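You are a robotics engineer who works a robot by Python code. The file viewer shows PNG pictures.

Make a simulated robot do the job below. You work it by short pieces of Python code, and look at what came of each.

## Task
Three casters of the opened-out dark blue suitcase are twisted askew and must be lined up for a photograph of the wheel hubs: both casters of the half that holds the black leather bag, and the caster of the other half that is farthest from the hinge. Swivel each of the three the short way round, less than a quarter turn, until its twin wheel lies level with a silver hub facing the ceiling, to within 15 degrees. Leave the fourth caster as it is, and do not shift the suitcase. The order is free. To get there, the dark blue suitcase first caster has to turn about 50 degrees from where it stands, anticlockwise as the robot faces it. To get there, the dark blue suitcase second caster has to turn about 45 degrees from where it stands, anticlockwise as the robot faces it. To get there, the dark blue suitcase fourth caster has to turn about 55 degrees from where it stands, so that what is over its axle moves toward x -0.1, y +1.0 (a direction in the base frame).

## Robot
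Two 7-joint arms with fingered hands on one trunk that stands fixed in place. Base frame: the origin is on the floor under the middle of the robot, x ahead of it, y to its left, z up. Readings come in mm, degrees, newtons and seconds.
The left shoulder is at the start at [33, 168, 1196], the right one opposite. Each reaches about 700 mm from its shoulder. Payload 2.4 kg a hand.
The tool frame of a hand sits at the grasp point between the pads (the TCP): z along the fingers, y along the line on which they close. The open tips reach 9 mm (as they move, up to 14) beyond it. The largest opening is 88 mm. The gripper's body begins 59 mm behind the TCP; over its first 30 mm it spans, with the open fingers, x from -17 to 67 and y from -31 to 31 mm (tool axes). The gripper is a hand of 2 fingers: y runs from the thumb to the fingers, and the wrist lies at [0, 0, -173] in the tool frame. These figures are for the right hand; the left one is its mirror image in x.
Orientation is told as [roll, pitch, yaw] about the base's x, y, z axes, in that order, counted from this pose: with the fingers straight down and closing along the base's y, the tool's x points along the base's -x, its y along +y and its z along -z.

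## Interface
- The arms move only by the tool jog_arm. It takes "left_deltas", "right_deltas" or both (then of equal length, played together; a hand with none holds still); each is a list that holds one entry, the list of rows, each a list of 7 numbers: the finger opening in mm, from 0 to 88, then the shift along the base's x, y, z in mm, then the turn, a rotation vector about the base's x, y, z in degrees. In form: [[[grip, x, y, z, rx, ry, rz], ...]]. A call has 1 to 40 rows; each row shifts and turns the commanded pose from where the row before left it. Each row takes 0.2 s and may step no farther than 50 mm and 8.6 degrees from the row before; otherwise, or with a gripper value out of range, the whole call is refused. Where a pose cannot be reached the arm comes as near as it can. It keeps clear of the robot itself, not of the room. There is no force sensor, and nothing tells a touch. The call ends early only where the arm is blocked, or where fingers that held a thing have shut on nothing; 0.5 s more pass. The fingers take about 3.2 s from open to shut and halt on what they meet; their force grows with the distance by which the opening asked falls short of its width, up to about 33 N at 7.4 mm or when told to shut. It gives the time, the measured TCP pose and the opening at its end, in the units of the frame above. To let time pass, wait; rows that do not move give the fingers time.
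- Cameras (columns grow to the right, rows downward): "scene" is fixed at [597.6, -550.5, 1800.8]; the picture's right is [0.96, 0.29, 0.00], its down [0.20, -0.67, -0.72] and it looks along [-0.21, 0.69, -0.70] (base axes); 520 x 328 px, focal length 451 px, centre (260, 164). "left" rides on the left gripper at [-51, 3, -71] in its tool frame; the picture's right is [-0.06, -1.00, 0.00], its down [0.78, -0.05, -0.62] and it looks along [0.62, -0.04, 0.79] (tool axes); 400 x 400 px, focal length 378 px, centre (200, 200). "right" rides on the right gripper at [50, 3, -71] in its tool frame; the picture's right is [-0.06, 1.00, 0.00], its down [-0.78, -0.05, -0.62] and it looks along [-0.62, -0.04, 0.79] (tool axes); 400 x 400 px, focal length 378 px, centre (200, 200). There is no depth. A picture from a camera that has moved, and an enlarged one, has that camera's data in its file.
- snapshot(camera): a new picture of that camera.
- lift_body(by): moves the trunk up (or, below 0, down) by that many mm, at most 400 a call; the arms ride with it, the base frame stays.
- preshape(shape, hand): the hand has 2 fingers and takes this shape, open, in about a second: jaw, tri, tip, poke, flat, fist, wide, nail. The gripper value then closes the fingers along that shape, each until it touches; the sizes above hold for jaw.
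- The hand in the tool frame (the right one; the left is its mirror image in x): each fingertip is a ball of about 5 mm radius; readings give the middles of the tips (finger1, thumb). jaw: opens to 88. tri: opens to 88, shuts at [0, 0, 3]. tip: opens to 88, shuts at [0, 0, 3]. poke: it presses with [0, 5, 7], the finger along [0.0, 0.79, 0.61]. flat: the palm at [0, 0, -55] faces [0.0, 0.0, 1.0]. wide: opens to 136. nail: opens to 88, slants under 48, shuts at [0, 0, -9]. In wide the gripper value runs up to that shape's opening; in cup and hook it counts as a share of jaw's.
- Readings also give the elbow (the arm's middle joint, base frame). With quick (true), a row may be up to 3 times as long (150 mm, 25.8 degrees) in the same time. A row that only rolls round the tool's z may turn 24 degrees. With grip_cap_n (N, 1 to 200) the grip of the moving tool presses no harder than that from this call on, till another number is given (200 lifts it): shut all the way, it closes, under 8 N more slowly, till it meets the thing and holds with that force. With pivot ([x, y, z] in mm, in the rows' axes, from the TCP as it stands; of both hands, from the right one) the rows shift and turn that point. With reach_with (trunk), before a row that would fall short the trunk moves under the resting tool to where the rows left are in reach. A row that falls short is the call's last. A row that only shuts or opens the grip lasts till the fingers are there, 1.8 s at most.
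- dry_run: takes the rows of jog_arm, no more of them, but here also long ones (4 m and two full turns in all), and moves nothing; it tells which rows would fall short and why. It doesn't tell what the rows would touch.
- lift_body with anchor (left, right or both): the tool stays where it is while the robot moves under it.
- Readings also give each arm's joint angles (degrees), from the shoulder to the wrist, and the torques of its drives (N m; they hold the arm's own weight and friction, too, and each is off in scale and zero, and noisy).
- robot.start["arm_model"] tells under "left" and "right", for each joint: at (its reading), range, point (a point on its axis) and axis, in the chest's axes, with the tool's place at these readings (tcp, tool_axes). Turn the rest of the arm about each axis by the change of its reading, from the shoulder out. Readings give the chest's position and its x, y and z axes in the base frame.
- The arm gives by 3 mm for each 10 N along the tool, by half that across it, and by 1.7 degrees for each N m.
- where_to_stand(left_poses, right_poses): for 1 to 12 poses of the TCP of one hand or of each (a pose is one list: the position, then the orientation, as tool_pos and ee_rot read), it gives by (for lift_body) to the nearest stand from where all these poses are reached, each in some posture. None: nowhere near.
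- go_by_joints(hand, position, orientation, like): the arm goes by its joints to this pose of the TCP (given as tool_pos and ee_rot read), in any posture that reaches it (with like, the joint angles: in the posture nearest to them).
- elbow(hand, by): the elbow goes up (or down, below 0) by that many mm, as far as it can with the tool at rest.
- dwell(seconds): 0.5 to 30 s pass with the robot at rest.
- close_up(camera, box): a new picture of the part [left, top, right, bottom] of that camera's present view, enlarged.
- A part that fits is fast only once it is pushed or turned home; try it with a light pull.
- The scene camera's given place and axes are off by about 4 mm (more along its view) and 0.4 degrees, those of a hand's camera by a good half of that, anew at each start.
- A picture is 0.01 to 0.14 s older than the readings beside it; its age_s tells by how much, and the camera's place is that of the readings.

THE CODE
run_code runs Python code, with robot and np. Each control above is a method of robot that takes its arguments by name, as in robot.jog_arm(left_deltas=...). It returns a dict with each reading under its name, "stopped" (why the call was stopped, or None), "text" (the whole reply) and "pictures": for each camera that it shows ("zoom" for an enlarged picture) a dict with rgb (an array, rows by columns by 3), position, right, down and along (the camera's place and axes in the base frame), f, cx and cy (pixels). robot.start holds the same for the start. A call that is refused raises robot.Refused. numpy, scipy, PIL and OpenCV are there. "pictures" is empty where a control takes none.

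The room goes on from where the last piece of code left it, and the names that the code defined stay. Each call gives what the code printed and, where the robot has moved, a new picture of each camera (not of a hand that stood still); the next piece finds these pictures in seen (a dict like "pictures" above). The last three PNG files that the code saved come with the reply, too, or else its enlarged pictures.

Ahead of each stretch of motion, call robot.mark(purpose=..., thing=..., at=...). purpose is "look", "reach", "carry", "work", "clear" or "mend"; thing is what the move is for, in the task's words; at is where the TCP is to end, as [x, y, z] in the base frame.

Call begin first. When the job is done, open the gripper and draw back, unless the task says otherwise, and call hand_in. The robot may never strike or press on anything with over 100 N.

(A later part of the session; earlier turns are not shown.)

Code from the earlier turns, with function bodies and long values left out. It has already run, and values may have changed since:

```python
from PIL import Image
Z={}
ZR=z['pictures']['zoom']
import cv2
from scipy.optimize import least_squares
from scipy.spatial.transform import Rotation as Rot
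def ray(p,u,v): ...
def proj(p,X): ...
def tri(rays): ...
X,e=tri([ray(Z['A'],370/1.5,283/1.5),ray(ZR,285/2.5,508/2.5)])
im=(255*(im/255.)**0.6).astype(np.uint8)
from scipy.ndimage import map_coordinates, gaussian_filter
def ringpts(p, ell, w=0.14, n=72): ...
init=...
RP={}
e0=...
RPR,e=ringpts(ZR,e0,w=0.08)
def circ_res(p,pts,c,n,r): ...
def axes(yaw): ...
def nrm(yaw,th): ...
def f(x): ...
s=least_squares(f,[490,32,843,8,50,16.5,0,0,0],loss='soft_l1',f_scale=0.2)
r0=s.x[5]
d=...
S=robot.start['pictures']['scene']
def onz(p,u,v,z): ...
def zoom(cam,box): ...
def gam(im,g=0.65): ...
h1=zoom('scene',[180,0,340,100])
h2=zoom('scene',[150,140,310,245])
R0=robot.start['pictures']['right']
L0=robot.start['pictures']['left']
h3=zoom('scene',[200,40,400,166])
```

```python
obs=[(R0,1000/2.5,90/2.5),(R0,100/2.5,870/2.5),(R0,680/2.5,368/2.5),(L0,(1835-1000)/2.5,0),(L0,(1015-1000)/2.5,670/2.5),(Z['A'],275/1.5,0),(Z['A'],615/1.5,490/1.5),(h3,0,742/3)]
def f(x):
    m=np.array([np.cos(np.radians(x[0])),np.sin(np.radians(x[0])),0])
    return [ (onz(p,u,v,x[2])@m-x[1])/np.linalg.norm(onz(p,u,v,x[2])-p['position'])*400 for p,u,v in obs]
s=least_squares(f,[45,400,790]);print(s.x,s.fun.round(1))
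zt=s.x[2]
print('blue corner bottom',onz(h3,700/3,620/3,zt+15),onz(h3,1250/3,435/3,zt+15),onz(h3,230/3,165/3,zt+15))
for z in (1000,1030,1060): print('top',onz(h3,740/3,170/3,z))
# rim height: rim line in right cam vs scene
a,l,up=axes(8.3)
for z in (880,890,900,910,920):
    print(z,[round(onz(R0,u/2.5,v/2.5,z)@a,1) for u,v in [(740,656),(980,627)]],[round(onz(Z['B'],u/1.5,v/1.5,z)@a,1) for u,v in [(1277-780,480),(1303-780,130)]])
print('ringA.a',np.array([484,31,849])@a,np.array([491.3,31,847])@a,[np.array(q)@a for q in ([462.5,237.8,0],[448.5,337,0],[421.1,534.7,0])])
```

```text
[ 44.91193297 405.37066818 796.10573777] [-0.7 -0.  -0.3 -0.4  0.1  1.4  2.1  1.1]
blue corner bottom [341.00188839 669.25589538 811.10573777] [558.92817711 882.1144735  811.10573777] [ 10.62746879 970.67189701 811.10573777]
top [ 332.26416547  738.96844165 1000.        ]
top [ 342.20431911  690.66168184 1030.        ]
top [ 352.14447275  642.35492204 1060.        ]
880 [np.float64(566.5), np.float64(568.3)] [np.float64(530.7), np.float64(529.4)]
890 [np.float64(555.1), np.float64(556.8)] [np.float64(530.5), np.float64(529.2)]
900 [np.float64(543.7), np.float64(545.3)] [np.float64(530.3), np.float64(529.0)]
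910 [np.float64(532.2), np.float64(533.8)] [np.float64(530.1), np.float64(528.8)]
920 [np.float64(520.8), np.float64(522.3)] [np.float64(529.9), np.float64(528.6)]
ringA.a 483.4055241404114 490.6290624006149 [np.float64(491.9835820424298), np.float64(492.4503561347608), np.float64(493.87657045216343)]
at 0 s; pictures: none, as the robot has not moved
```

```python
YAW=8.3
a,l,up=axes(YAW)
RD=np.diag([-1.,1,-1])
last=robot.start
def pose(h,r=None):
    r=r or last
    return np.array(r[h+'_tool_pos'],float),Rot.from_euler('xyz',r[h+'_ee_rot'],degrees=True).as_matrix()@RD
def nt(th):
    t=np.radians(th); return up*np.cos(t)-l*np.sin(t), -l*np.cos(t)-up*np.sin(t)
TRAIL=11.;HALF=19.5;GN=12.5
def axis_from_ring(c,th):
    n,t=nt(th); return np.array(c)-HALF*n-TRAIL*t
def grasp(P,th,phi,back=0):
    n,t=nt(th); f=np.radians(phi)
    z=-n*np.cos(f)+a*np.sin(f); y=-t; R=np.stack([np.cross(y,z),y,z],1)
    return P+TRAIL*t+GN*n-z*back,R
def rows_from(p0,R0_,poses,grips):
    rows=[];p,R=p0,R0_
    for (q,Q),g in zip(poses,grips):
        rows.append([float(g),*map(float,q-p),*map(float,Rot.from_matrix(Q@R.T).as_rotvec(degrees=True))]);p,R=q,Q
    return rows
def ease(n,k=0.6):
    s=np.arange(1,n+1)/n; return (1-k)*s+k*(3*s**2-2*s**3)
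def bez(ctrl,Ra,Rb,n):
    from math import comb
    rv=Rot.from_matrix(Rb@Ra.T).as_rotvec(); m=len(ctrl)-1
    return [(sum(comb(m,i)*s**i*(1-s)**(m-i)*np.array(c) for i,c in enumerate(ctrl)),Rot.from_rotvec(rv*s).as_matrix()@Ra) for s in ease(n)]
def chk(rows):
    r=np.array(rows); return len(r),np.linalg.norm(r[:,1:4],axis=1).max().round(1),np.linalg.norm(r[:,4:],axis=1).max().round(1)
TH={'A':50,'B':44.5,'D':53}
PA={'A':axis_from_ring([486.5,31,847],50),'B':axis_from_ring([458,238,848],44.5),'D':axis_from_ring([416,535,846],53)}
PHI={'A':30,'B':40,'D':40}
print(PA)
for k,h in (('A','right'),('B','left'),('D','left')):
    p0,Rs=pose(h)
    q,Q=grasp(PA[k],TH[k],PHI[k],50)
    ps=bez([p0,q-Q[:,2]*90,q],Rs,Q,12)+[grasp(PA[k],TH[k],PHI[k],b) for b in (25,0)]+[grasp(PA[k],TH[k]*(1-s),PHI[k]) for s in ease(9)]+[grasp(PA[k],0,PHI[k],b) for b in (30,60)]
    rows=rows_from(p0,Rs,ps,[64]*len(ps)); print(k,chk(rows))
    print(robot.dry_run(**{h+'_deltas':[rows]})['text'])
```

```text
{'A': array([483.32293217,  52.77800836, 842.89213049]), 'B': array([454.89439495, 259.28814881, 841.80161815]), 'D': array([412.79625119, 556.96089979, 843.04959766])}
A (25, np.float64(30.0), np.float64(7.2))
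every row is in reach
right fingertips at the last pose, as now bent (base frame): [[449.0, 85.0, 905.0], [462.0, -12.0, 906.0]]
B (25, np.float64(51.0), np.float64(6.4))
left hand would fall short: row 7, 8, 9, 10, 11, 12, 13, 14, 15, 16, 17, 18, 19, 20, 21, 22, 23, 24, 25 (row 7: joint 1, 7 at its end (1 is at the shoulder); short by 19.0 mm and 3.0 degrees; another posture of the arm reaches the last pose; with reach_with the robot looks for a place from which the rows are in reach)
left fingertips at the last pose, as now bent (base frame): [[413.0, 289.0, 900.0], [427.0, 191.0, 900.0]]
D (25, np.float64(34.8), np.float64(7.6))
every row is in reach
left fingertips at the last pose, as now bent (base frame): [[371.0, 587.0, 901.0], [385.0, 489.0, 901.0]]
at 0 s; pictures: scene
```

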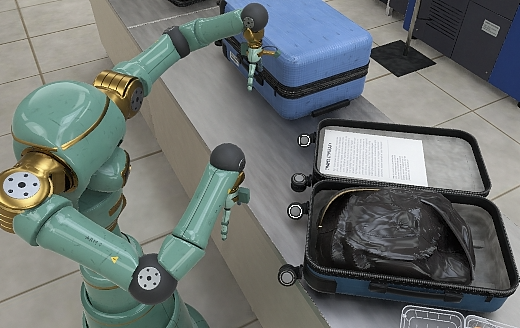

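```python
for phA,phB in ((30,40),(40,40),(40,50),(45,55),(45,60)):
    h='right';p0,Rs=pose(h)
    q,Q=grasp(PA['A'],50,phA,50)
    ps=bez([p0,q-Q[:,2]*90,q],Rs,Q,6)+[grasp(PA['A'],50,phA,0)]+[grasp(PA['A'],50*(1-s),phA) for s in ease(5)]
    e,E=ps[-1]; q,Q=grasp(PA['B'],44.5,phB,50)
    ps+=[grasp(PA['A'],0,phA,50)]
    ps+=bez([ps[-1][0],(ps[-1][0]+q)/2+up*20,q],E,Q,5)+[grasp(PA['B'],44.5,phB,0)]+[grasp(PA['B'],44.5*(1-s),phB) for s in ease(6)]+[grasp(PA['B'],0,phB,60)]
    rows=rows_from(p0,Rs,ps,[64]*len(ps)); print(phA,phB,chk(rows))
    print(robot.dry_run(**{h+'_deltas':[rows]})['text'])
def e6(p,R): return [*map(float,p),*map(float,Rot.from_matrix(R@RD).as_euler('xyz',degrees=True))]
for ph in (30,40,50):
    print(ph,robot.where_to_stand(right_poses=[e6(*grasp(PA[k],t,ph)) for k in 'AB' for t in (TH[k],0)],left_poses=[e6(*grasp(PA['D'],t,40)) for t in (53,35,15,0)])['text'])
```

```text
30 40 (26, np.float64(60.0), np.float64(12.9))
right hand would fall short: row 22, 23, 24, 25, 26 (row 22: joint 2 at its end (1 is at the shoulder); short by 3.0 mm and 9.0 degrees; no clear posture reaches the last pose from here; it does with the tool turned by [11.0, 2.0, 10.0] degrees about the base axes; with reach_with the robot looks for a place from which the rows are in reach)
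right fingertips at the last pose, as now bent (base frame): [[413.0, 290.0, 899.0], [426.0, 193.0, 899.0]]
40 40 (26, np.float64(60.0), np.float64(13.0))
right hand would fall short: row 22, 23, 24, 25, 26 (row 22: joint 2 at its end (1 is at the shoulder); short by 3.0 mm and 9.0 degrees; no clear posture reaches the last pose from here; it does with the tool turned by [11.0, 2.0, 10.0] degrees about the base axes; with reach_with the robot looks for a place from which the rows are in reach)
right fingertips at the last pose, as now bent (base frame): [[413.0, 290.0, 899.0], [426.0, 193.0, 899.0]]
40 50 (26, np.float64(60.0), np.float64(13.0))
right hand would fall short: row 22, 23, 24, 25, 26 (row 22: joint 2 at its end (1 is at the shoulder); short by 3.0 mm and 11.0 degrees; no clear posture reaches the last pose from here; it does with the tool turned by [5.0, 11.0, 8.0] degrees about the base axes; with reach_with the robot looks for a place from which the rows are in reach)
right fingertips at the last pose, as now bent (base frame): [[406.0, 289.0, 892.0], [419.0, 192.0, 892.0]]
45 55 (26, np.float64(60.0), np.float64(13.6))
right hand would fall short: row 20, 21, 22, 23, 24, 25, 26 (row 20: joint 2 at its end (1 is at the shoulder); short by 1.0 mm and 5.0 degrees; no clear posture reaches the last pose from here; it does with the tool turned by [5.0, 11.0, 9.0] degrees about the base axes; with reach_with the robot looks for a place from which the rows are in reach)
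right fingertips at the last pose, as now bent (base frame): [[403.0, 289.0, 888.0], [416.0, 192.0, 888.0]]
45 60 (26, np.float64(60.0), np.float64(13.6))
right hand would fall short: row 19, 20, 21, 22, 23, 24, 25, 26 (row 19: joint 2 at its end (1 is at the shoulder); short by 13.0 mm and 0.0 degrees; no clear posture reaches the last pose from here; it does with the tool turned by [4.0, 11.0, 9.0] degrees about the base axes; with reach_with the robot looks for a place from which the rows are in reach)
right fingertips at the last pose, as now bent (base frame): [[400.0, 288.0, 884.0], [413.0, 191.0, 884.0]]
30 by: None
40 by: None
50 by: None
at 0 s; pictures: scene
```

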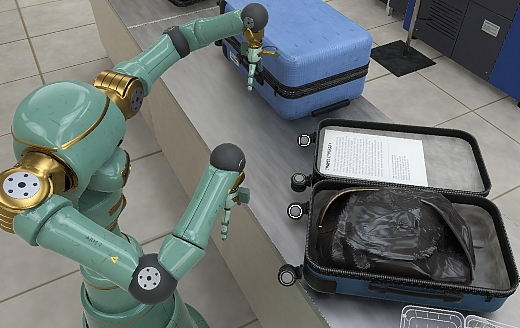

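```python
AM=robot.start['arm_model']
def fk(h,q,r=None):
    r=r or last; m=AM[h]; C=np.array(r['chest axes']).T; c=np.array(r['chest position'])
    R=np.eye(3);t=np.zeros(3);pts=[]
    for i in range(7):
        p=np.array(m['point'][i]);ax=np.array(m['axis'][i]);ax=ax/np.linalg.norm(ax)
        pts.append(c+C@(R@p+t))
        Ri=Rot.from_rotvec(ax*np.radians(q[i]-m['at'][i])).as_matrix()
        t=t+R@(p-Ri@p);R=R@Ri
    return c+C@(R@np.array(m['tcp'])+t),C@R@np.array(m['tool_axes']).T,pts
for h in ('left','right'):
    p,R,pts=fk(h,last[h+'_joint angles']);print(p.round(1),R.round(2).tolist(),pts[3].round(0))
def ik(h,p,R,q0,ez=None):
    lo,hi=np.array(AM[h]['range']).T; lo=lo.copy();hi=hi.copy(); lo[6]=-400;hi[6]=400
    def f(q):
        pp,RR,pts=fk(h,q)
        return np.r_[pp-p,3*Rot.from_matrix(RR@R.T).as_rotvec(degrees=True),0.01*(q-q0),0 if ez is None else 0.3*(pts[3][2]-ez)]
    s=least_squares(f,np.clip(q0,lo+.1,hi-.1),bounds=(lo,hi),max_nfev=60)
    return s.x,np.linalg.norm(s.fun[:6]),fk(h,s.x)[2][3]
np.set_printoptions(suppress=True,linewidth=160)
q0=np.array([10,40,0,70,90,-50,130.])
for k in 'DB':
  for ph in (40,):
    for th in (TH[k],25,0):
        for ez in (980,1040,1100):
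            q,e,el=ik('left',*grasp(PA[k],th,ph),q0,ez); print(k,ph,th,ez,q.round(0),round(e,1),el.round(0))
```

```text
[ 281.8  426.  1125.2] [[-1.0, -0.0, 0.0], [-0.0, 1.0, 0.0], [-0.0, 0.0, -1.0]] [  56.  438. 1189.]
[ 353.6   19.  1039.2] [[-1.0, -0.0, 0.0], [-0.0, 1.0, -0.0], [-0.0, -0.0, -1.0]] [ 289. -202. 1113.]
D 40 53 980 [ 13.  32.  10.  63. -22. -34.  87.] 0.0 [ 99. 317. 980.]
D 40 53 1040 [ 19.  54. -34.  63. -14. -42. 124.] 0.0 [ 103.  378. 1040.]
D 40 53 1100 [ 53.  63. -97.  63.  -3. -45. 154.] 0.0 [ 145.  395. 1100.]
D 40 25 980 [ 21.  26.  36.  64.  15. -48.  45.] 0.0 [129. 300. 980.]
D 40 25 1040 [ 13.  53.  -9.  64.  32. -35.  87.] 0.0 [  89.  382. 1040.]
D 40 25 1100 [ 33.  68. -57.  64.  33. -25. 120.] 0.0 [ 107.  410. 1100.]
D 40 0 980 [ 30.  31.  45.  50.  30. -63.  38.] 4.2 [ 151.  325. 1010.]
D 40 0 1040 [ 22.  49.   7.  47.  65. -48.  53.] 0.0 [ 115.  373. 1040.]
D 40 0 1100 [ 36.  67. -53.  47. 112. -27.  54.] 0.0 [ 116.  408. 1100.]
B 40 44.5 980 [ 28.  27. -47.  85. -20. -84. 125.] 0.0 [156. 274. 980.]
B 40 44.5 1040 [ 50.  36. -83.  85.   1. -88. 147.] 0.0 [ 207.  305. 1040.]
B 40 44.5 1100 [  72.   33. -117.   85.   20.  -85.  166.] 0.0 [ 253.  294. 1100.]
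B 40 25 980 [ 23.  31. -36.  94.  -7. -76. 126.] 0.0 [136. 294. 980.]
B 40 25 1040 [ 43.  43. -69.  94.   7. -76. 148.] 0.0 [ 178.  335. 1040.]
B 40 25 1100 [  67.   45. -104.   94.   18.  -72.  168.] 0.0 [ 220.  339. 1100.]
B 40 0 980 [ 16.  34. -21.  98.  15. -63. 125.] 0.0 [108. 312. 980.]
B 40 0 1040 [ 32.  50. -51.  98.  20. -56. 148.] 0.0 [ 138.  363. 1040.]
B 40 0 1100 [ 58.  56. -89.  98.  22. -49. 170.] 0.0 [ 175.  378. 1100.]
at 0 s; pictures: none, as the robot has not moved
```

```python
for phD,phB in ((40,40),(40,50),(45,55),(35,35)):
    h='left';p0,Rs=pose(h)
    q,Q=grasp(PA['D'],53,phD,50)
    ps=bez([p0,q-Q[:,2]*90,q],Rs,Q,6)+[grasp(PA['D'],53,phD,0)]+[grasp(PA['D'],53*(1-s),phD) for s in ease(5)]
    e,E=ps[-1]; q,Q=grasp(PA['B'],44.5,phB,50)
    ps+=[grasp(PA['D'],0,phD,50)]
    ps+=bez([ps[-1][0],(ps[-1][0]+q)/2+up*40-a*30,q],E,Q,5)+[grasp(PA['B'],44.5,phB,0)]+[grasp(PA['B'],44.5*(1-s),phB) for s in ease(6)]+[grasp(PA['B'],0,phB,60)]
    rows=rows_from(p0,Rs,ps,[64]*len(ps)); print(phD,phB,chk(rows))
    print(robot.dry_run(**{h+'_deltas':[rows]})['text'])
```

```text
40 40 (26, np.float64(86.0), np.float64(13.7))
every row is in reach
left fingertips at the last pose, as now bent (base frame): [[413.0, 290.0, 900.0], [427.0, 192.0, 900.0]]
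40 50 (26, np.float64(85.0), np.float64(13.7))
every row is in reach
left fingertips at the last pose, as now bent (base frame): [[406.0, 289.0, 893.0], [421.0, 191.0, 893.0]]
45 55 (26, np.float64(84.4), np.float64(14.0))
every row is in reach
left fingertips at the last pose, as now bent (base frame): [[403.0, 288.0, 889.0], [418.0, 190.0, 889.0]]
35 35 (26, np.float64(86.5), np.float64(13.7))
every row is in reach
left fingertips at the last pose, as now bent (base frame): [[417.0, 290.0, 903.0], [431.0, 192.0, 903.0]]
at 0 s; pictures: scene
```

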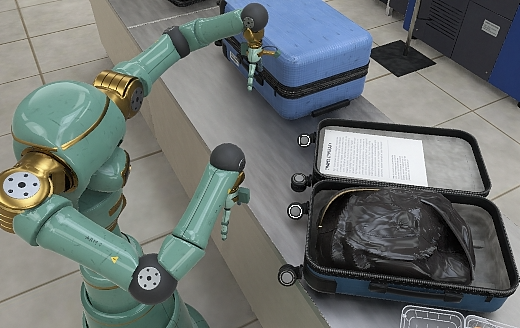

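```python
CMD={h:pose(h) for h in ('left','right')}
def go(h,ps,grips,**kw):
    global last
    if np.isscalar(grips): grips=[grips]*len(ps)
    rows=rows_from(*CMD[h],ps,grips); print(chk(rows))
    last=robot.jog_arm(**{h+'_deltas':[rows]},**kw)
    CMD[h]=ps[-1]; p,R=pose(h)
    print('stopped',last['stopped'],'pos',p,'err',(p-ps[-1][0]).round(1),Rot.from_matrix(R@ps[-1][1].T).as_rotvec(degrees=True).round(1),'grip',last[h+'_gripper_width'],last[h+'_fingertips'])
    print(last[h+'_joint angles'],last[h+'_joint torques'],last[h+'_elbow'],last['chest position'])
    return last
h='right';p0,Rs=CMD[h]
q,Q=grasp(PA['A'],50,PHI['A'],50)
robot.mark(purpose='reach',thing='dark blue suitcase first caster',at=list(map(float,grasp(PA['A'],50,PHI['A'])[0])))
ps=bez([p0,q-Q[:,2]*80,q],Rs,Q,11)
go(h,ps,[88,88,88,88,88,84,80,76,72,68,64])
zr=zoom('right',[80,0,320,240])
Image.fromarray(gam(zr['rgb'])).resize((1200,1200),Image.BICUBIC).save('a.png')
```

```text
(11, np.float64(27.1), np.float64(6.7))
stopped None pos [463.9  -2.6 870.8] err [-1.9 -2.5  0.5] [ 0.1  0.2 -0.2] grip 62.7 [[0.0, 36.4, 3.5], [0.7, -37.7, 3.0]]
[39.6, 28.7, -55.8, 82.7, 75.0, -34.9, -59.0] [7.06, 1.53, 2.92, 1.91, 0.06, 0.14, -0.02] [192.3, -276.7, 1008.0] [16.9, 1.3, 1197.5]
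at 3 s; pictures: scene, right, a.png
```

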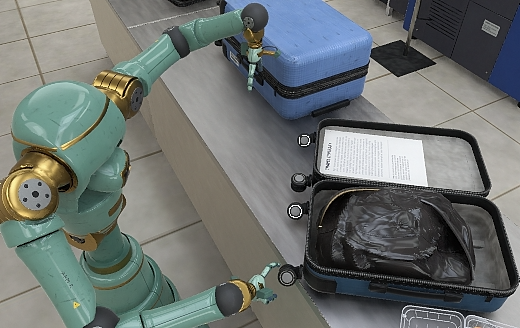

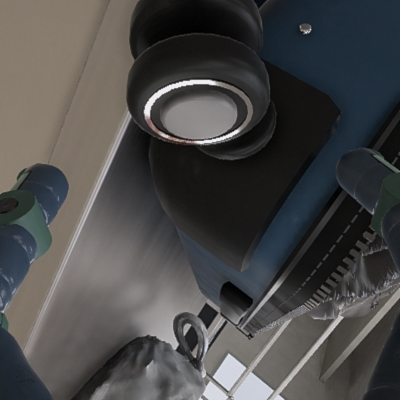

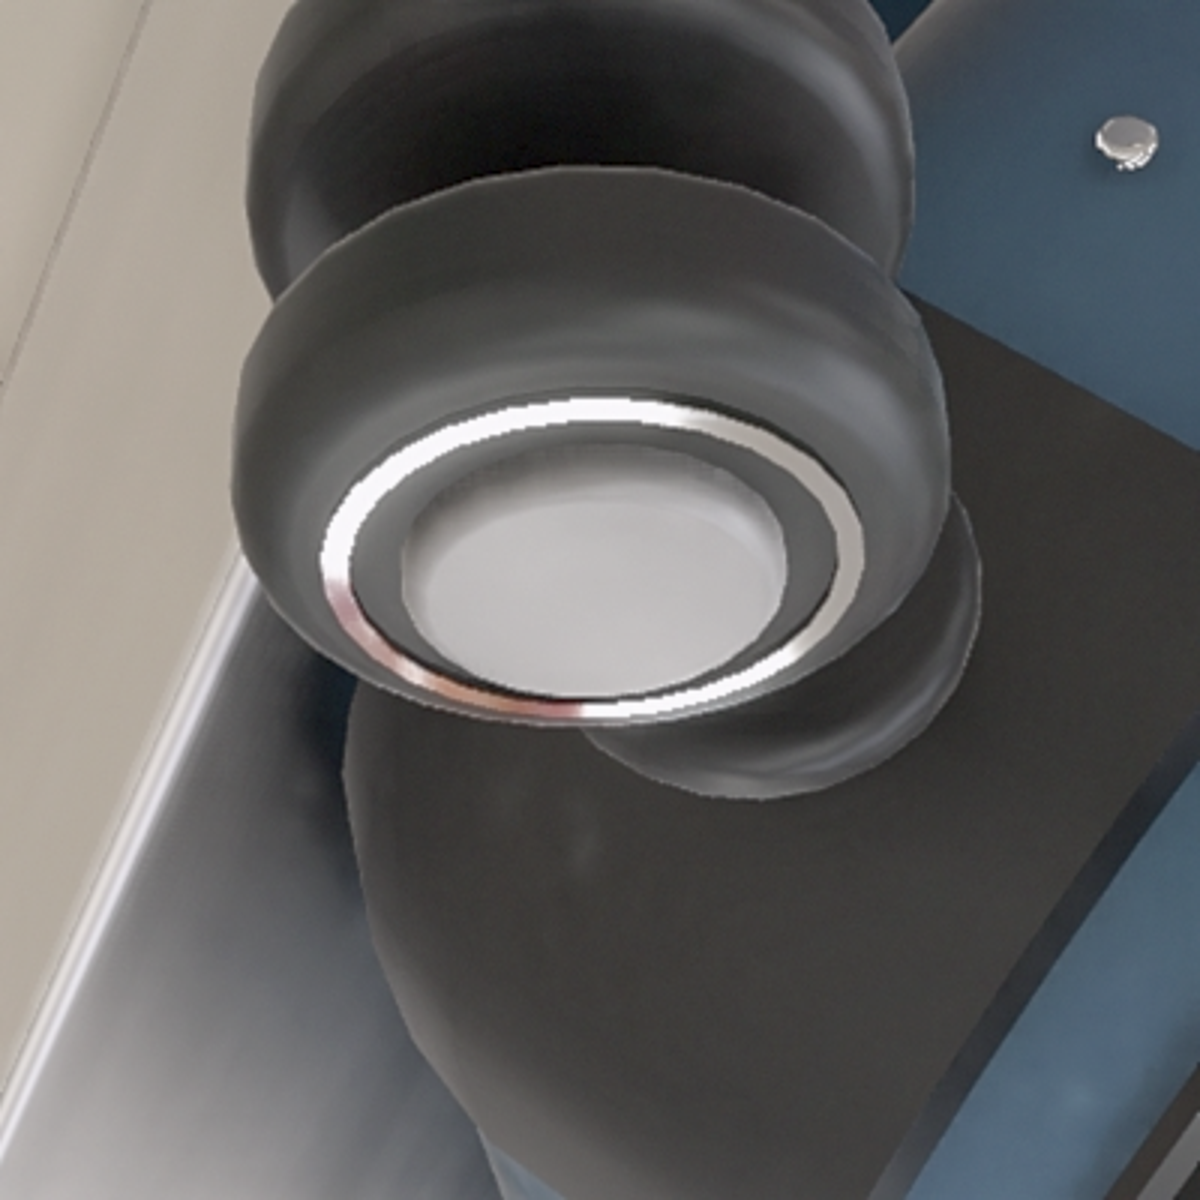

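```python
def sdf_cyl(X,c,ax,R,hh,rr):
    d=X-c; z=d@ax; r=np.linalg.norm(d-z[...,None]*ax,axis=-1)
    q=np.stack([r-(R-rr),np.abs(z)-(hh-rr)],-1)
    return np.linalg.norm(np.clip(q,0,None),axis=-1)+np.minimum(q.max(-1),0)-rr
def sil(p,pts,c,ax,R,hh,rr):
    out=[]
    for u,v in pts:
        o,d=ray(p,u,v); t=(c-o)@d+np.linspace(-30,30,241)
        out.append(sdf_cyl(o+t[:,None]*d,c,ax,R,hh,rr).min())
    return np.array(out)
zrA=zr
ringA2=np.array([(595,409),(700,420),(790,462),(848,550),(820,625),(740,685),(600,709),(470,693),(375,648),(335,565),(375,485),(470,430)])/3
VA=[dict(p=zrA,ring=ringA2,w1=np.array([(590,166),(750,187),(880,268),(940,380),(950,470),(920,575),(232,490),(245,360),(330,247),(450,185),(265,595),(350,672)])/3,w2=np.array([(247,185),(260,65),(262,272),(914,180),(897,60),(905,245)])/3,disc=np.array([(980,570),(965,660),(900,745),(760,798),(650,775),(595,738)])/3),
 dict(p=ZR,ring=RPR[::4],w1=np.array([(163,380),(195,290),(290,246),(400,290),(490,390),(540,540),(500,645),(410,689)])/2.5,w2=np.array([(345,220),(400,163),(480,137),(590,180),(680,295),(712,420),(690,505)])/2.5,disc=np.array([(374,705),(420,790),(530,827),(660,795),(735,685),(700,602)])/2.5),
 dict(p=Z['A'],ring=RP['A'][::4],w1=np.array([(100,470),(170,655),(355,730),(540,640),(602,470),(350,212),(180,285)])/4+[160,64],w2=np.array([(365,140),(230,183),(150,280),(500,180)])/4+[160,64],disc=np.array([(722,142),(686,557),(665,340),(748,380),(680,175),(733,510)])/4+[160,64])]
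def model_res(v,P,th,g,yaw=YAW):
    a_,l_,_=axes(yaw); t_=np.radians(th); n=up*np.cos(t_)-l_*np.sin(t_); t=-l_*np.cos(t_)-up*np.sin(t_)
    tr,half,rr,Rw,wn,wh,wr,da,dR,dh=g
    c=P+tr*t; o=[]
    if 'ring' in v:o.append(circ_res(v['p'],v['ring'],c+half*n,n,rr))
    if 'w1' in v:o.append(sil(v['p'],v['w1'],c+wn*n,n,Rw,wh,wr))
    if 'w2' in v:o.append(sil(v['p'],v['w2'],c-wn*n,n,Rw,wh,wr))
    if 'disc' in v:o.append(sil(v['p'],v['disc'],P+da*a_,a_,dR,dh,3))
    return np.concatenate(o)
def f(x):
    P=x[:3];th=x[3];g=x[4:14]
    return np.r_[model_res(VA[0],P,th,g,x[20]),model_res(VA[1],P+x[14:17],th,g,x[20]),model_res(VA[2],P+x[17:20],th,g,x[20]),x[14:17]*0.15/2.5,x[17:20]*0.15/7,(x[20]-8.3)*0.15/0.5]
s=least_squares(f,[*PA['A'],50,11,19.5,16.7,23,12.5,7,4,31.4,18.5,3.8,0,0,0,0,0,0,8.3],diff_step=None,loss='soft_l1',f_scale=.3)
print(s.x.round(2),np.std(s.fun)); sA=s.x.copy()
```

```text
[479.57  49.93 846.56  50.06  11.9   19.58  16.6   23.08  12.26   5.79   2.9   31.    18.74   3.91   0.33   3.38   0.16   9.06   0.78   1.5    8.2 ] 0.1521612130295444
at 3 s; pictures: none, as the robot has not moved
```

```python
def tcp_from_cam(h,p,R):
    return p['position']-R@np.array([50 if h=='right' else -51,3,-71.])
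p,R=pose('right')
print('cam-derived',tcp_from_cam('right',zrA,R),'read',p,'cmd',CMD['right'][0])
print('start',tcp_from_cam('right',R0,pose('right',robot.start)[1])-pose('right',robot.start)[0])
pc=tcp_from_cam('right',zrA,R)
ims=[]
for box,tip in (([0,130,110,240],1),([290,120,400,230],0)):
    z=zoom('right',box); im=cv2.resize(gam(z['rgb']),(800,800),interpolation=cv2.INTER_CUBIC)
    X=pc+R@np.array(last['right_fingertips'][tip]); uv=proj(z,X)*2; r=5*z['f']/((X-z['position'])@z['along'])*2
    cv2.circle(im,tuple(int(v) for v in uv),int(r),(255,0,0),1);cv2.circle(im,tuple(int(v) for v in uv),3,(255,0,0),-1); ims.append(im);print(uv,r/5,'px/mm')
Image.fromarray(np.hstack(ims)).save('a.png')
z=zoom('scene',[225,245,320,305]); im=cv2.resize(gam(z['rgb'],.8),(1560,984),interpolation=cv2.INTER_CUBIC)
for tip in (0,1):
    X=pc+R@np.array(last['right_fingertips'][tip])
    for off,col in ((0,(255,0,0)),(sA[17:20],(255,255,0))):
        uv=proj(z,X+off)*3; cv2.circle(im,tuple(int(v) for v in uv),int(15*z['f']/((X-z['position'])@z['along'])),col,1)
Image.fromarray(im).save('b.png')
```

```text
cam-derived [462.36711666  -1.4524434  872.48744618] read [463.9  -2.6 870.8] cmd [465.77616828  -0.12602043 870.33400669]
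start [-1.88983266  1.67455085  1.5       ]
[302.50260702 352.02730985] 30.561046529924973 px/mm
[478.93513746 319.0862542 ] 31.219564679832764 px/mm
at 3 s; pictures: a.png, b.png
```

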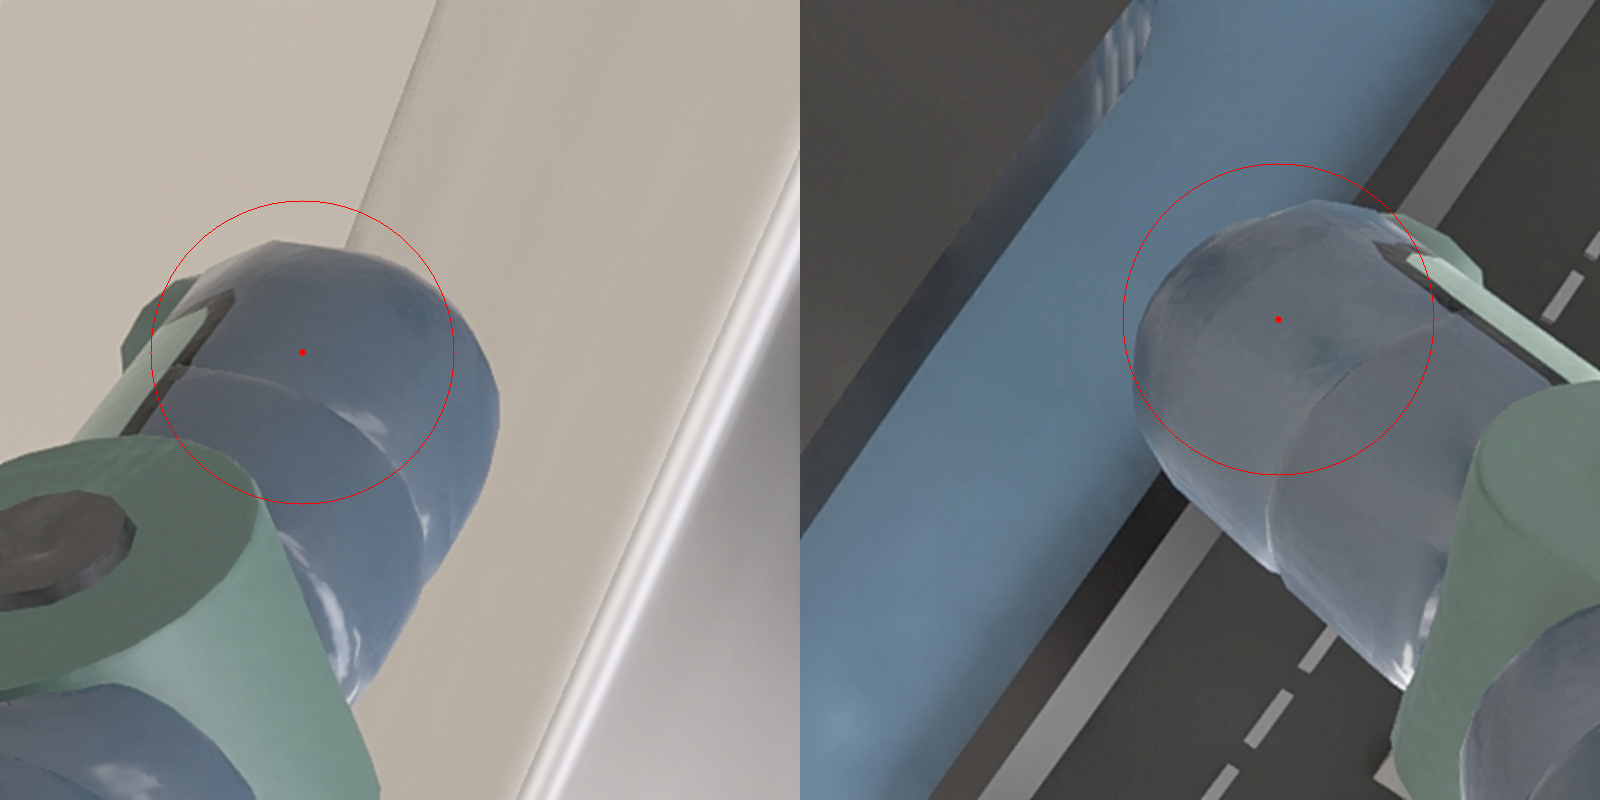

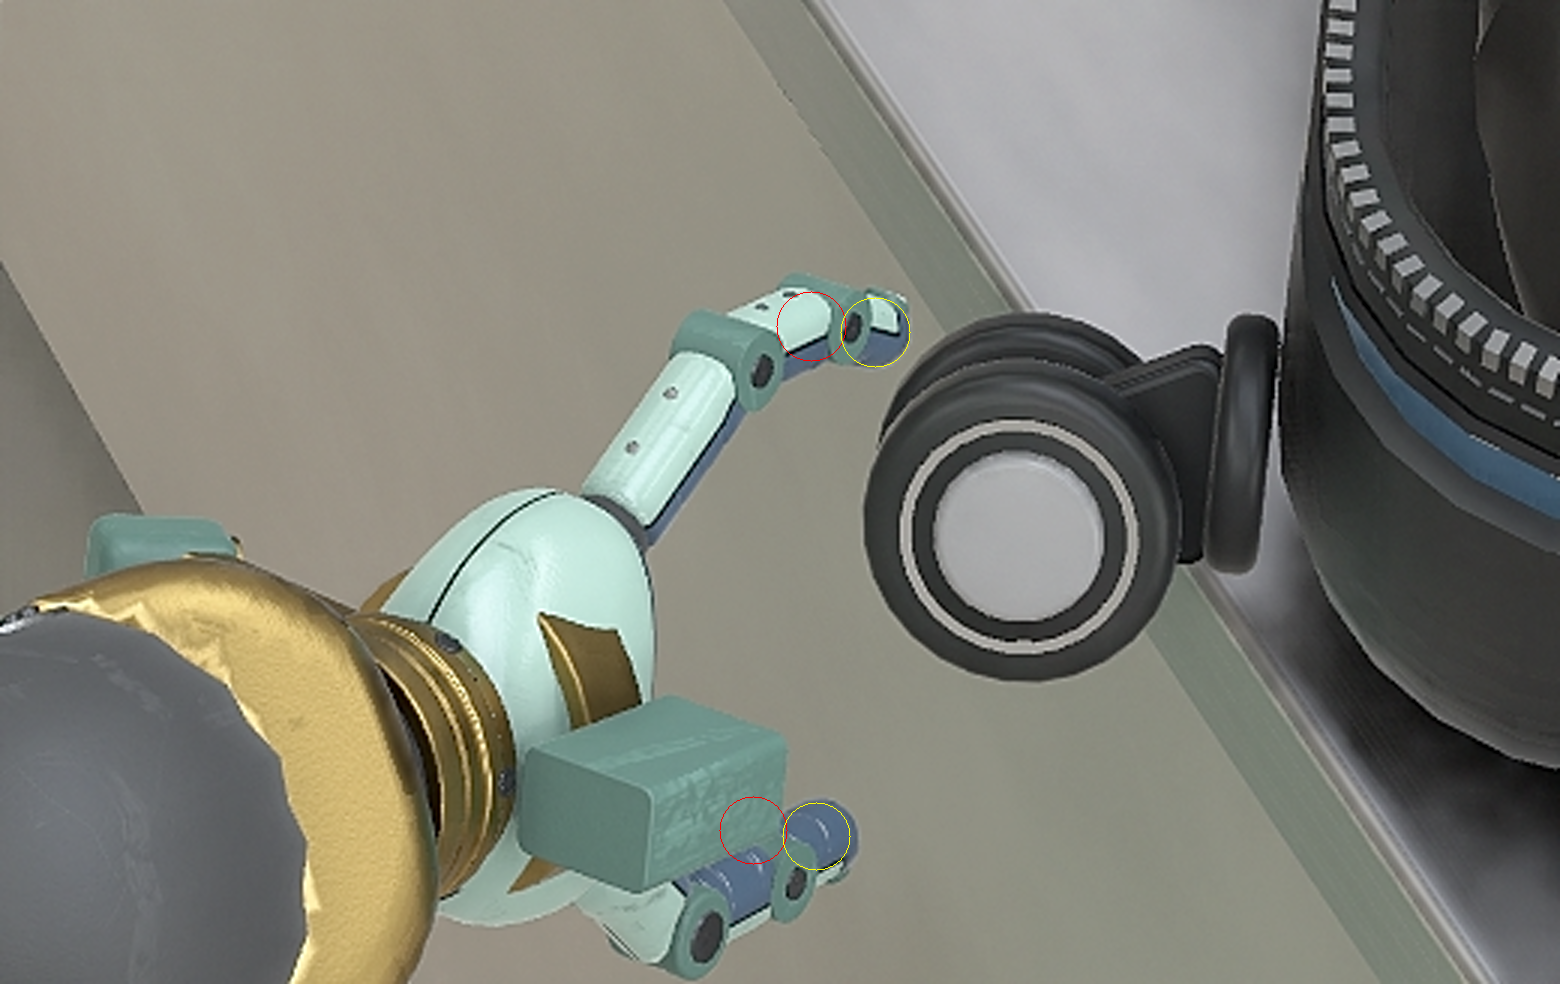

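```python
G=sA[4:14].copy(); TRAIL=11.9;HALF=19.6;GN=11.8
def grasp(P,th,phi,back=0):
    n,t=nt(th); f=np.radians(phi)
    z=-n*np.cos(f)+a*np.sin(f); y=-t; R=np.stack([np.cross(y,z),y,z],1)
    return P+TRAIL*t+GN*n-z*(back+3.2)+0.5*y,R
PA['A']=sA[:3].copy()
CMD['right']=(pc+0.7*zrA['right']+1.2*zrA['down'],CMD['right'][1])
robot.mark(purpose='reach',thing='dark blue suitcase first caster',at=list(map(float,grasp(PA['A'],50,30)[0])))
ps=[grasp(PA['A'],50,30,b) for b in (40,26,13,4,0)]
go('right',ps+[ps[-1]],[64]*5+[0],grip_cap_n=18)
def look(h,box):
    z=zoom('scene',box); Image.fromarray(gam(z['rgb'],.8)).resize((1300,820),Image.BICUBIC).save('b.png')
    s=robot.snapshot(camera=h)['pictures'][h]; Image.fromarray(gam(s['rgb'])).resize((1000,1000),Image.BICUBIC).save('a.png')
    return z,s
z,s=look('right',[245,245,340,305])
```

```text
(6, np.float64(14.0), np.float64(0.0))
stopped None pos [483.2  29.7 844.7] err [ 2.5 -1.7 -2.5] [-0.   0.2 -0.3] grip 0.1 [[0.2, -2.5, 1.0], [-0.1, -8.1, 4.0]]
[41.6, 19.0, -56.6, 68.5, 78.2, -32.7, -67.4] [7.97, -2.03, 1.99, 2.53, 0.3, 0.12, 0.01] [208.7, -232.4, 998.9] [17.1, 0.8, 1197.5]
at 7 s; pictures: scene, right, b.png, a.png
```

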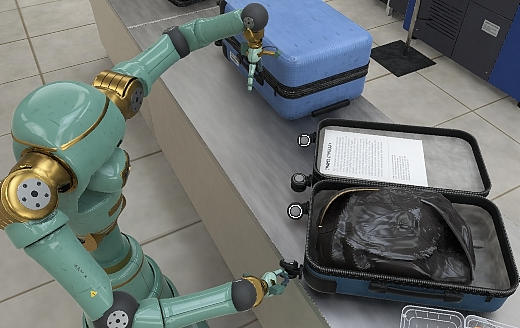

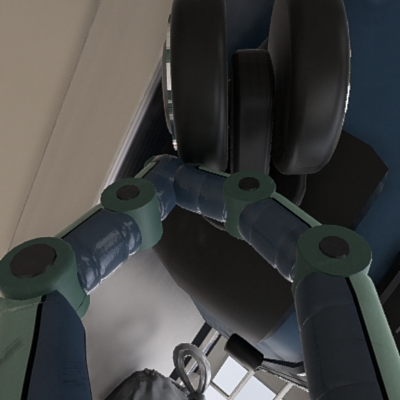

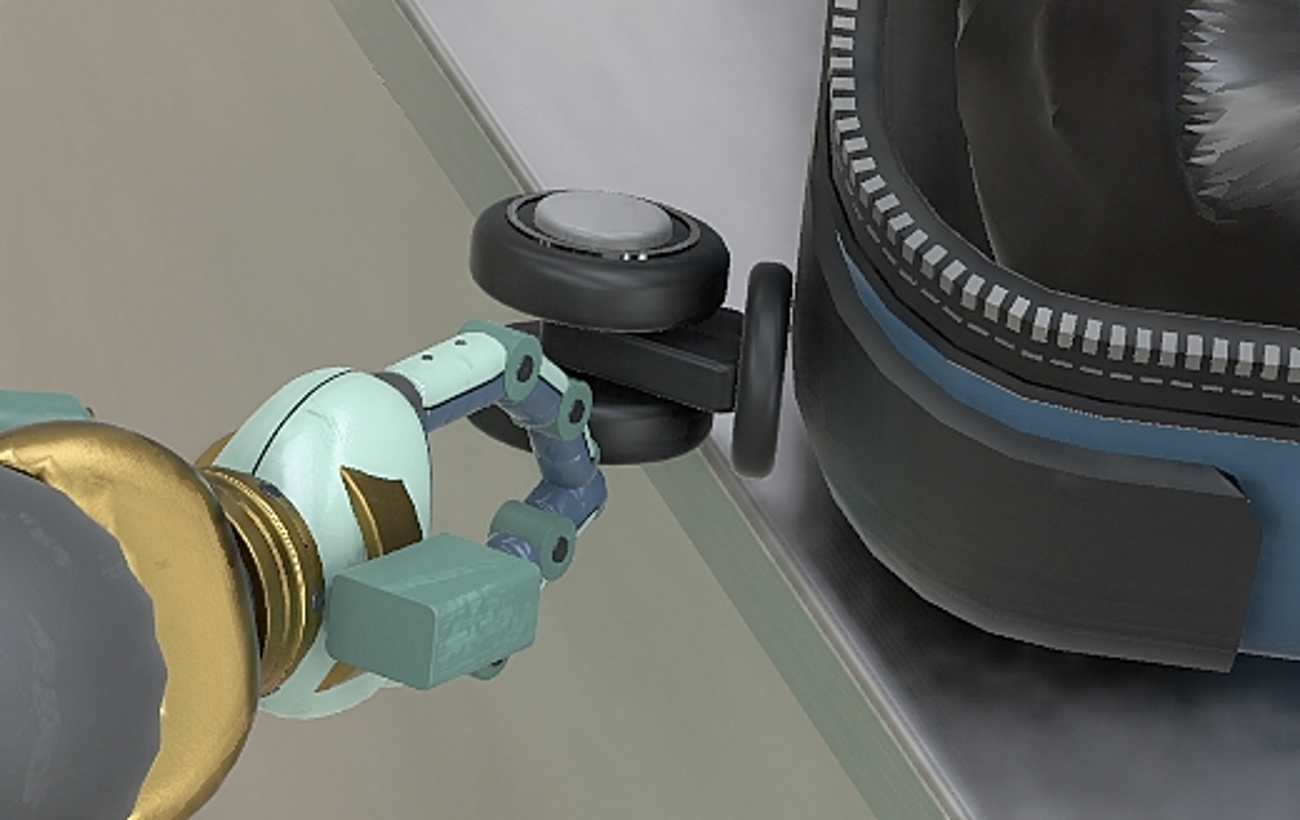

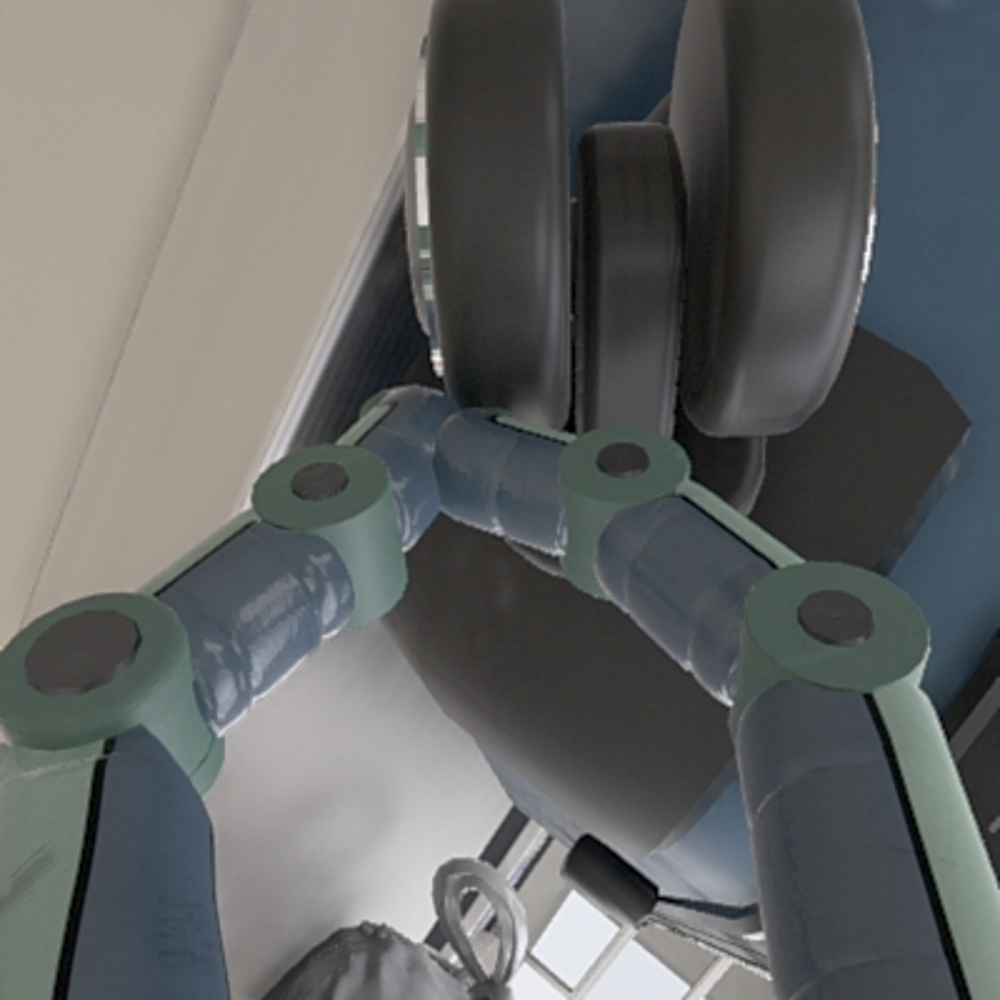

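```python
print(last['text'])
zA2,sA2=z,s
V2=[dict(p=sA2,w1=np.array([(430,30),(428,150),(432,280),(442,370),(565,30),(568,150),(570,300),(570,400)])/2.5,w2=np.array([(688,5),(672,90),(860,10),(874,130),(862,290),(838,385),(800,428),(730,436),(690,415)])/2.5,disc=np.array([(766,460),(750,512),(540,568)])/2.5),
    dict(p=zA2,w2=np.array([(471,250),(490,205),(729,275),(705,317),(620,331),(530,315),(480,285)])/2.5,w1=np.array([(712,430),(690,453),(630,464),(490,432)])/2.5,disc=np.array([(772,262),(753,477),(740,365),(784,380)])/2.5,ring=np.array([(510,213),(545,241),(635,257),(697,238)])/2.5)]
for v,P0 in ((V2[0],PA['A']),(V2[1],PA['A']+sA[17:20])):
    r=least_squares(lambda x:np.r_[model_res(v,x[:3],x[3],G),(x[:3]-P0)*0.03],[*P0,140],loss='soft_l1',f_scale=.3); print(r.x.round(1),(r.x[:3]-P0).round(1),np.std(r.fun))
p,R=pose('right');pc=tcp_from_cam('right',sA2,R);print(pc,p,CMD['right'][0])
n,t=nt(50)
for tip in last['right_fingertips']:
    d=pc+R@np.array(tip)-PA['A']; print('a,t,n',d@a,d@t,d@n)
def draw(p,P,th,sc,extra=(),g=None):
    im=cv2.resize(gam(p['rgb']),None,fx=sc,fy=sc,interpolation=cv2.INTER_CUBIC); n,t=nt(th); u=np.linspace(0,2*np.pi,60)[:,None]
    cs=[P+G[0]*t+k*n+r*(np.cos(u)*a+np.sin(u)*t) for k,r in ((G[1],G[2]),(-G[1],G[2]),(G[4],G[3]),(-G[4],G[3]))]+[P+G[7]*a+G[8]*(np.cos(u)*n+np.sin(u)*t)]
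    for c in cs: cv2.polylines(im,[np.int32(proj(p,c)*sc)],True,(255,255,0),1)
    for X in extra: cv2.circle(im,tuple(int(v) for v in proj(p,X)*sc),int(5*sc*p['f']/((X-p['position'])@p['along'])),(255,0,0),1)
    return im
tips=[pc+R@np.array(tip) for tip in last['right_fingertips']]
Image.fromarray(draw(sA2,PA['A'],140,2.5,tips)).save('a.png')
Image.fromarray(draw(zA2,PA['A']+sA[17:20],140,2.5,[x+sA[17:20] for x in tips])).save('b.png')
```

```text
time_s: 7.3
left_tool_pos: [283.8, 425.7, 1122.1]
left_ee_rot: [0.0, 0.0, 0.0]
left_gripper_width: 87.8
left_shape: jaw
left_fingertips: [[0.4, 49.2, 3.5], [-0.3, -50.6, 3.7]]
left_joint angles: [-1.8, 85.5, 30.4, 101.3, 90.5, -115.9, 100.0]
left_joint torques: [3.25, 7.52, 2.87, 0.76, 0.04, -0.05, -0.06]
left_elbow: [54.8, 437.8, 1185.2]
right_tool_pos: [483.2, 29.7, 844.7]
right_ee_rot: [53.9, -18.6, -15.8]
right_gripper_width: 0.1
right_shape: jaw
right_fingertips: [[0.2, -2.5, 1.0], [-0.1, -8.1, 4.0]]
right_joint angles: [41.6, 19.0, -56.6, 68.5, 78.2, -32.7, -67.4]
right_joint torques: [7.97, -2.03, 1.99, 2.53, 0.3, 0.12, 0.01]
right_elbow: [208.7, -232.4, 998.9]
right joints allow a turn about the tool's z of: [270.0, -100.0]
trunk travel left (down, up): [-426.0, 424.0]
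chest position: [17.1, 0.8, 1197.5]
chest axes: [[0.9984, -0.0002, -0.0559], [0.0001, 1.0, -0.0008], [0.0559, 0.0008, 0.9984]]
[481.   50.1 845.8 141.7] [ 1.4  0.2 -0.8] 0.0957383388349943
[490.1  45.2 856.9 189.4] [ 1.5 -5.6  8.8] 4.00291778556247
[482.51950611  30.15254406 844.90266327] [483.2  29.7 844.7] [480.66034791  31.40183609 847.19063347]
a,t,n 0.3744489954301094 16.62190347785177 13.288677485294905
a,t,n 2.108546438029472 22.23217071208609 10.84576782260848
at 7 s; pictures: a.png, b.png
```

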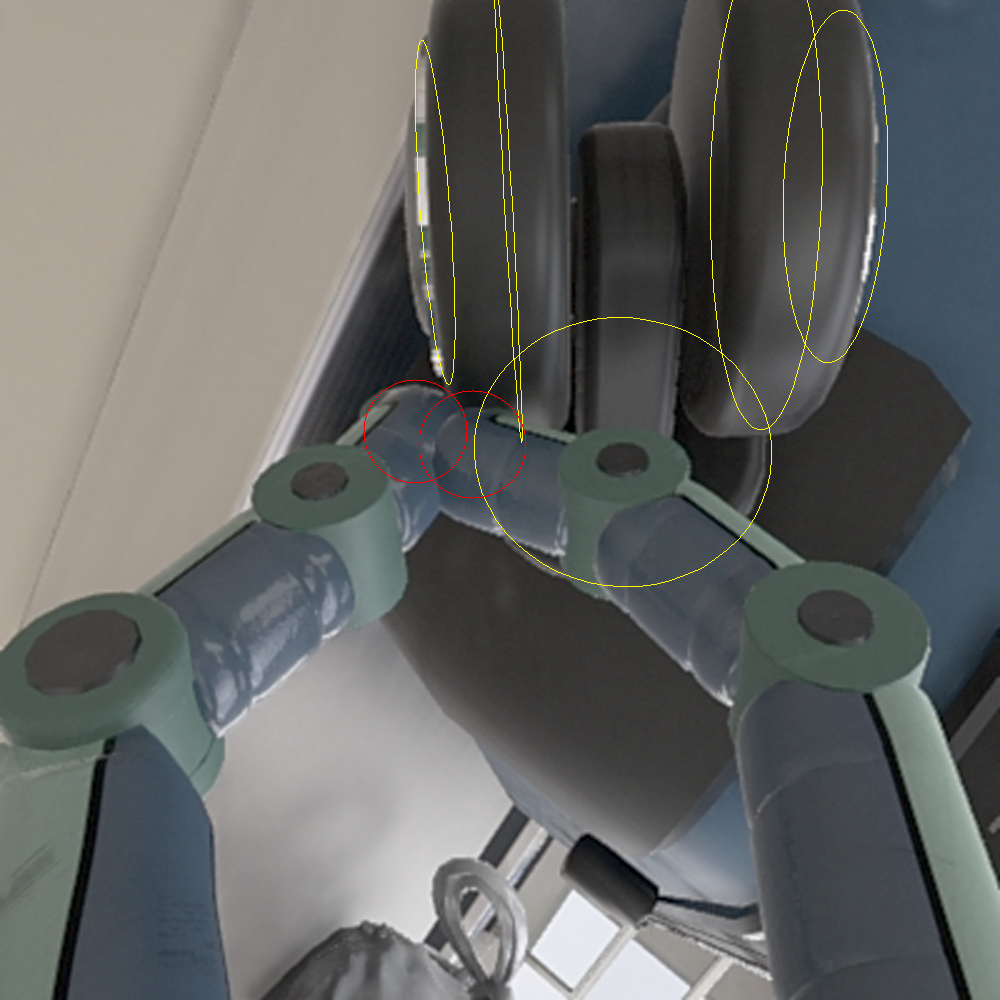

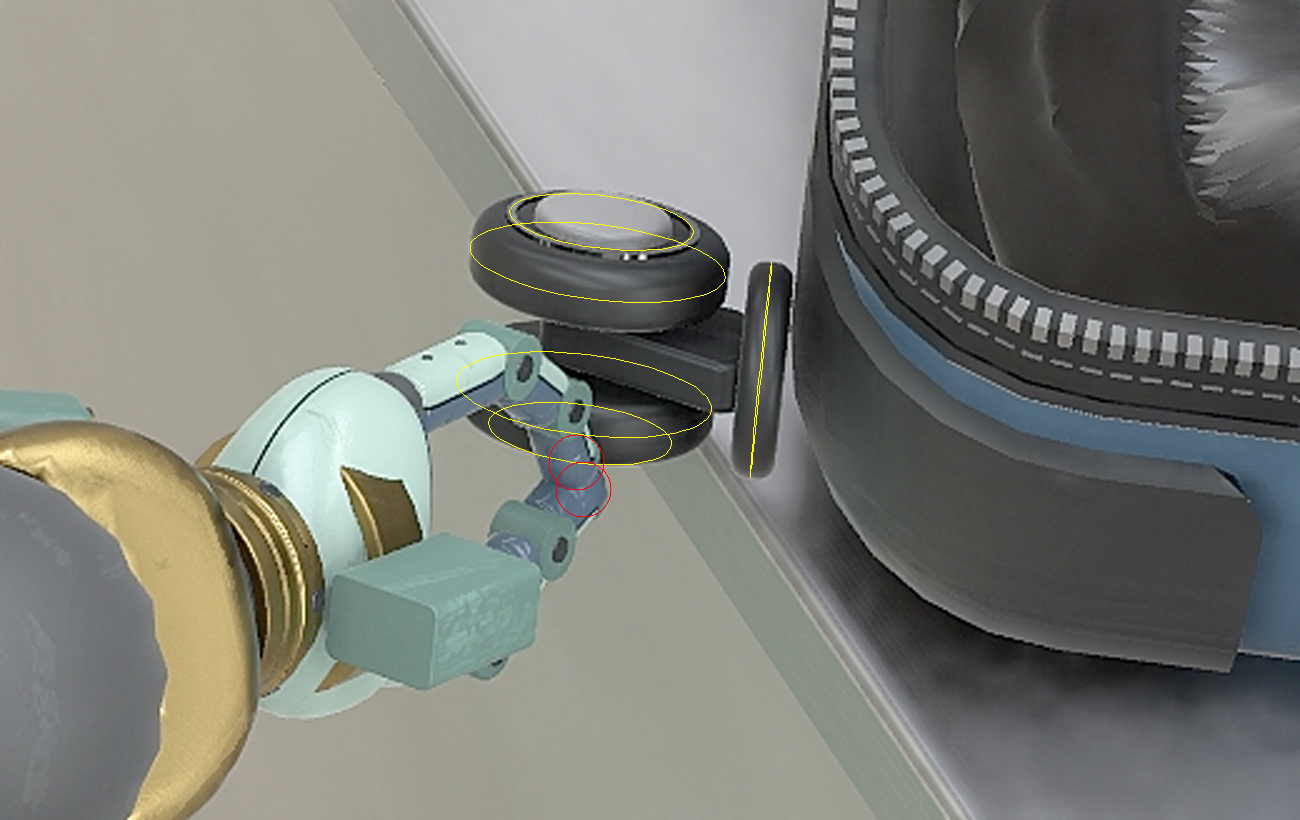

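```python
TG=9.5
def hub(P,th,beta=15,gamma=0,back=0,sg=-1):
    n,t=nt(th); b=np.radians(beta); g=np.radians(gamma)
    y=sg*(n*np.cos(b)+a*np.sin(b)); z=(a*np.cos(b)-n*np.sin(b))*np.cos(g)+t*np.sin(g)
    return P+TG*t-z*(back+3.2)+0.5*y,np.stack([np.cross(y,z),y,z],1)
PA['A']=np.array([480.5,50,846.])
CMD['right']=(PA['A']+(pc-np.array([481,50.1,845.8]))+0.5*sA2['right']+1.2*sA2['down'],CMD['right'][1]); print(CMD['right'][0])
for be,ga in ((0,0),(0,20),(10,10),(15,15),(15,30),(0,40),(20,20)):
    ps=[hub(PA['A'],141.7,be*s,60+(ga-60)*s,38) for s in (0,.33,.66,1)]+[hub(PA['A'],th,be,ga) for th in np.linspace(141.7,0,15)]+[hub(PA['A'],0,be,ga,50)]
    rows=rows_from(*CMD['right'],ps,[60]*len(ps))
    print(be,ga,robot.dry_run(right_deltas=[rows])['text'].split('\n')[0])
    q=np.array(last['right_joint angles'])
    for i,(p_,R_) in enumerate(ps):
        q,e,el=ik('right',p_,R_,q)
        if i in(4,11,18):print('   ',q.round(0),round(e,1),el.round(0))
```

```text
[482.57005611  29.54268406 846.16430327]
0 0 right hand would fall short: row 16, 17, 18, 19, 20 (row 16: joint 3, 5, 7 at its end (1 is at the shoulder); short by 2.0 mm and 8.0 degrees; another posture of the arm reaches the last pose; with reach_with the robot looks for a place from which the rows are in reach)
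    [ 13. -22. -10.  52.  13.  26. -70.] 0.0 [104. -62. 957.]
    [  13.  -23.   -5.   53.    3.   25. -133.] 0.0 [102. -61. 957.]
    [  11.  -23.   -5.   58.    0.   22. -202.] 0.0 [ 95. -61. 955.]
0 20 every row is in reach
    [ 12. -10. -20.  70.  11.  -4. -54.] 0.0 [  99. -111.  940.]
    [ 11. -22. -16.  67. -80. -23. -45.] 0.0 [ 93. -59. 955.]
    [  23.  -20.  -31.   38. -114.  -54.  -60.] 0.0 [142. -62. 972.]
10 10 right hand would fall short: row 15, 16, 17, 18, 19, 20 (row 15: joint 5, 7 at its end (1 is at the shoulder); short by 3.0 mm and 12.0 degrees; another posture of the arm reaches the last pose; with reach_with the robot looks for a place from which the rows are in reach)
    [ 17.  -6. -32.  56.  28.  23. -63.] 0.0 [ 123. -127.  943.]
    [   9.  -22.   -7.   69.  -13.   -1. -118.] 0.0 [ 85. -64. 951.]
    [  12.  -21.  -18.   62. -109.  -27.  -84.] 0.0 [ 97. -65. 954.]
15 15 every row is in reach
    [ 23.   2. -46.  55.  37.  25. -60.] 0.0 [ 144. -159.  948.]
    [  10.  -17.  -13.   74.  -14.  -13. -110.] 0.0 [ 89. -83. 945.]
    [ 14. -21. -23.  62. -93. -36. -98.] 0.0 [105. -63. 957.]
15 30 every row is in reach
    [ 31.  13. -60.  64.  50.  12. -57.] 0.0 [ 173. -206.  966.]
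    [ 19.  -7. -34.  76. -25. -42. -77.] 0.0 [ 129. -123.  946.]
    [ 32. -18. -54.  41. -68. -70. -83.] 0.0 [170. -65. 986.]
0 40 right hand would fall short: row 17, 18, 19, 20 (row 17: the arm would meet the robot's body; short by 1.0 mm and 8.0 degrees; the last pose is in reach with the trunk moved by -100.0 mm; with reach_with the robot looks for a place from which the rows are in reach)
    [ 25.   9. -42.  74.  34. -20. -45.] 0.0 [ 155. -190.  955.]
    [ 31.  -6. -51.  68. -30. -64. -47.] 0.0 [ 173. -119.  969.]
    [ 44. -23. -90.  20. -40. -83. -57.] 21.1 [ 188.  -38. 1016.]
20 20 every row is in reach
    [  16.  -15.   -2.   54.  116.  -34. -178.] 0.0 [120. -97. 949.]
    [  10.  -23.   -5.   77.    2.  -24. -137.] 0.0 [ 90. -61. 954.]
    [  17.  -22.  -25.   60.  -85.  -45. -105.] 0.0 [116. -57. 963.]
at 7 s; pictures: scene
```

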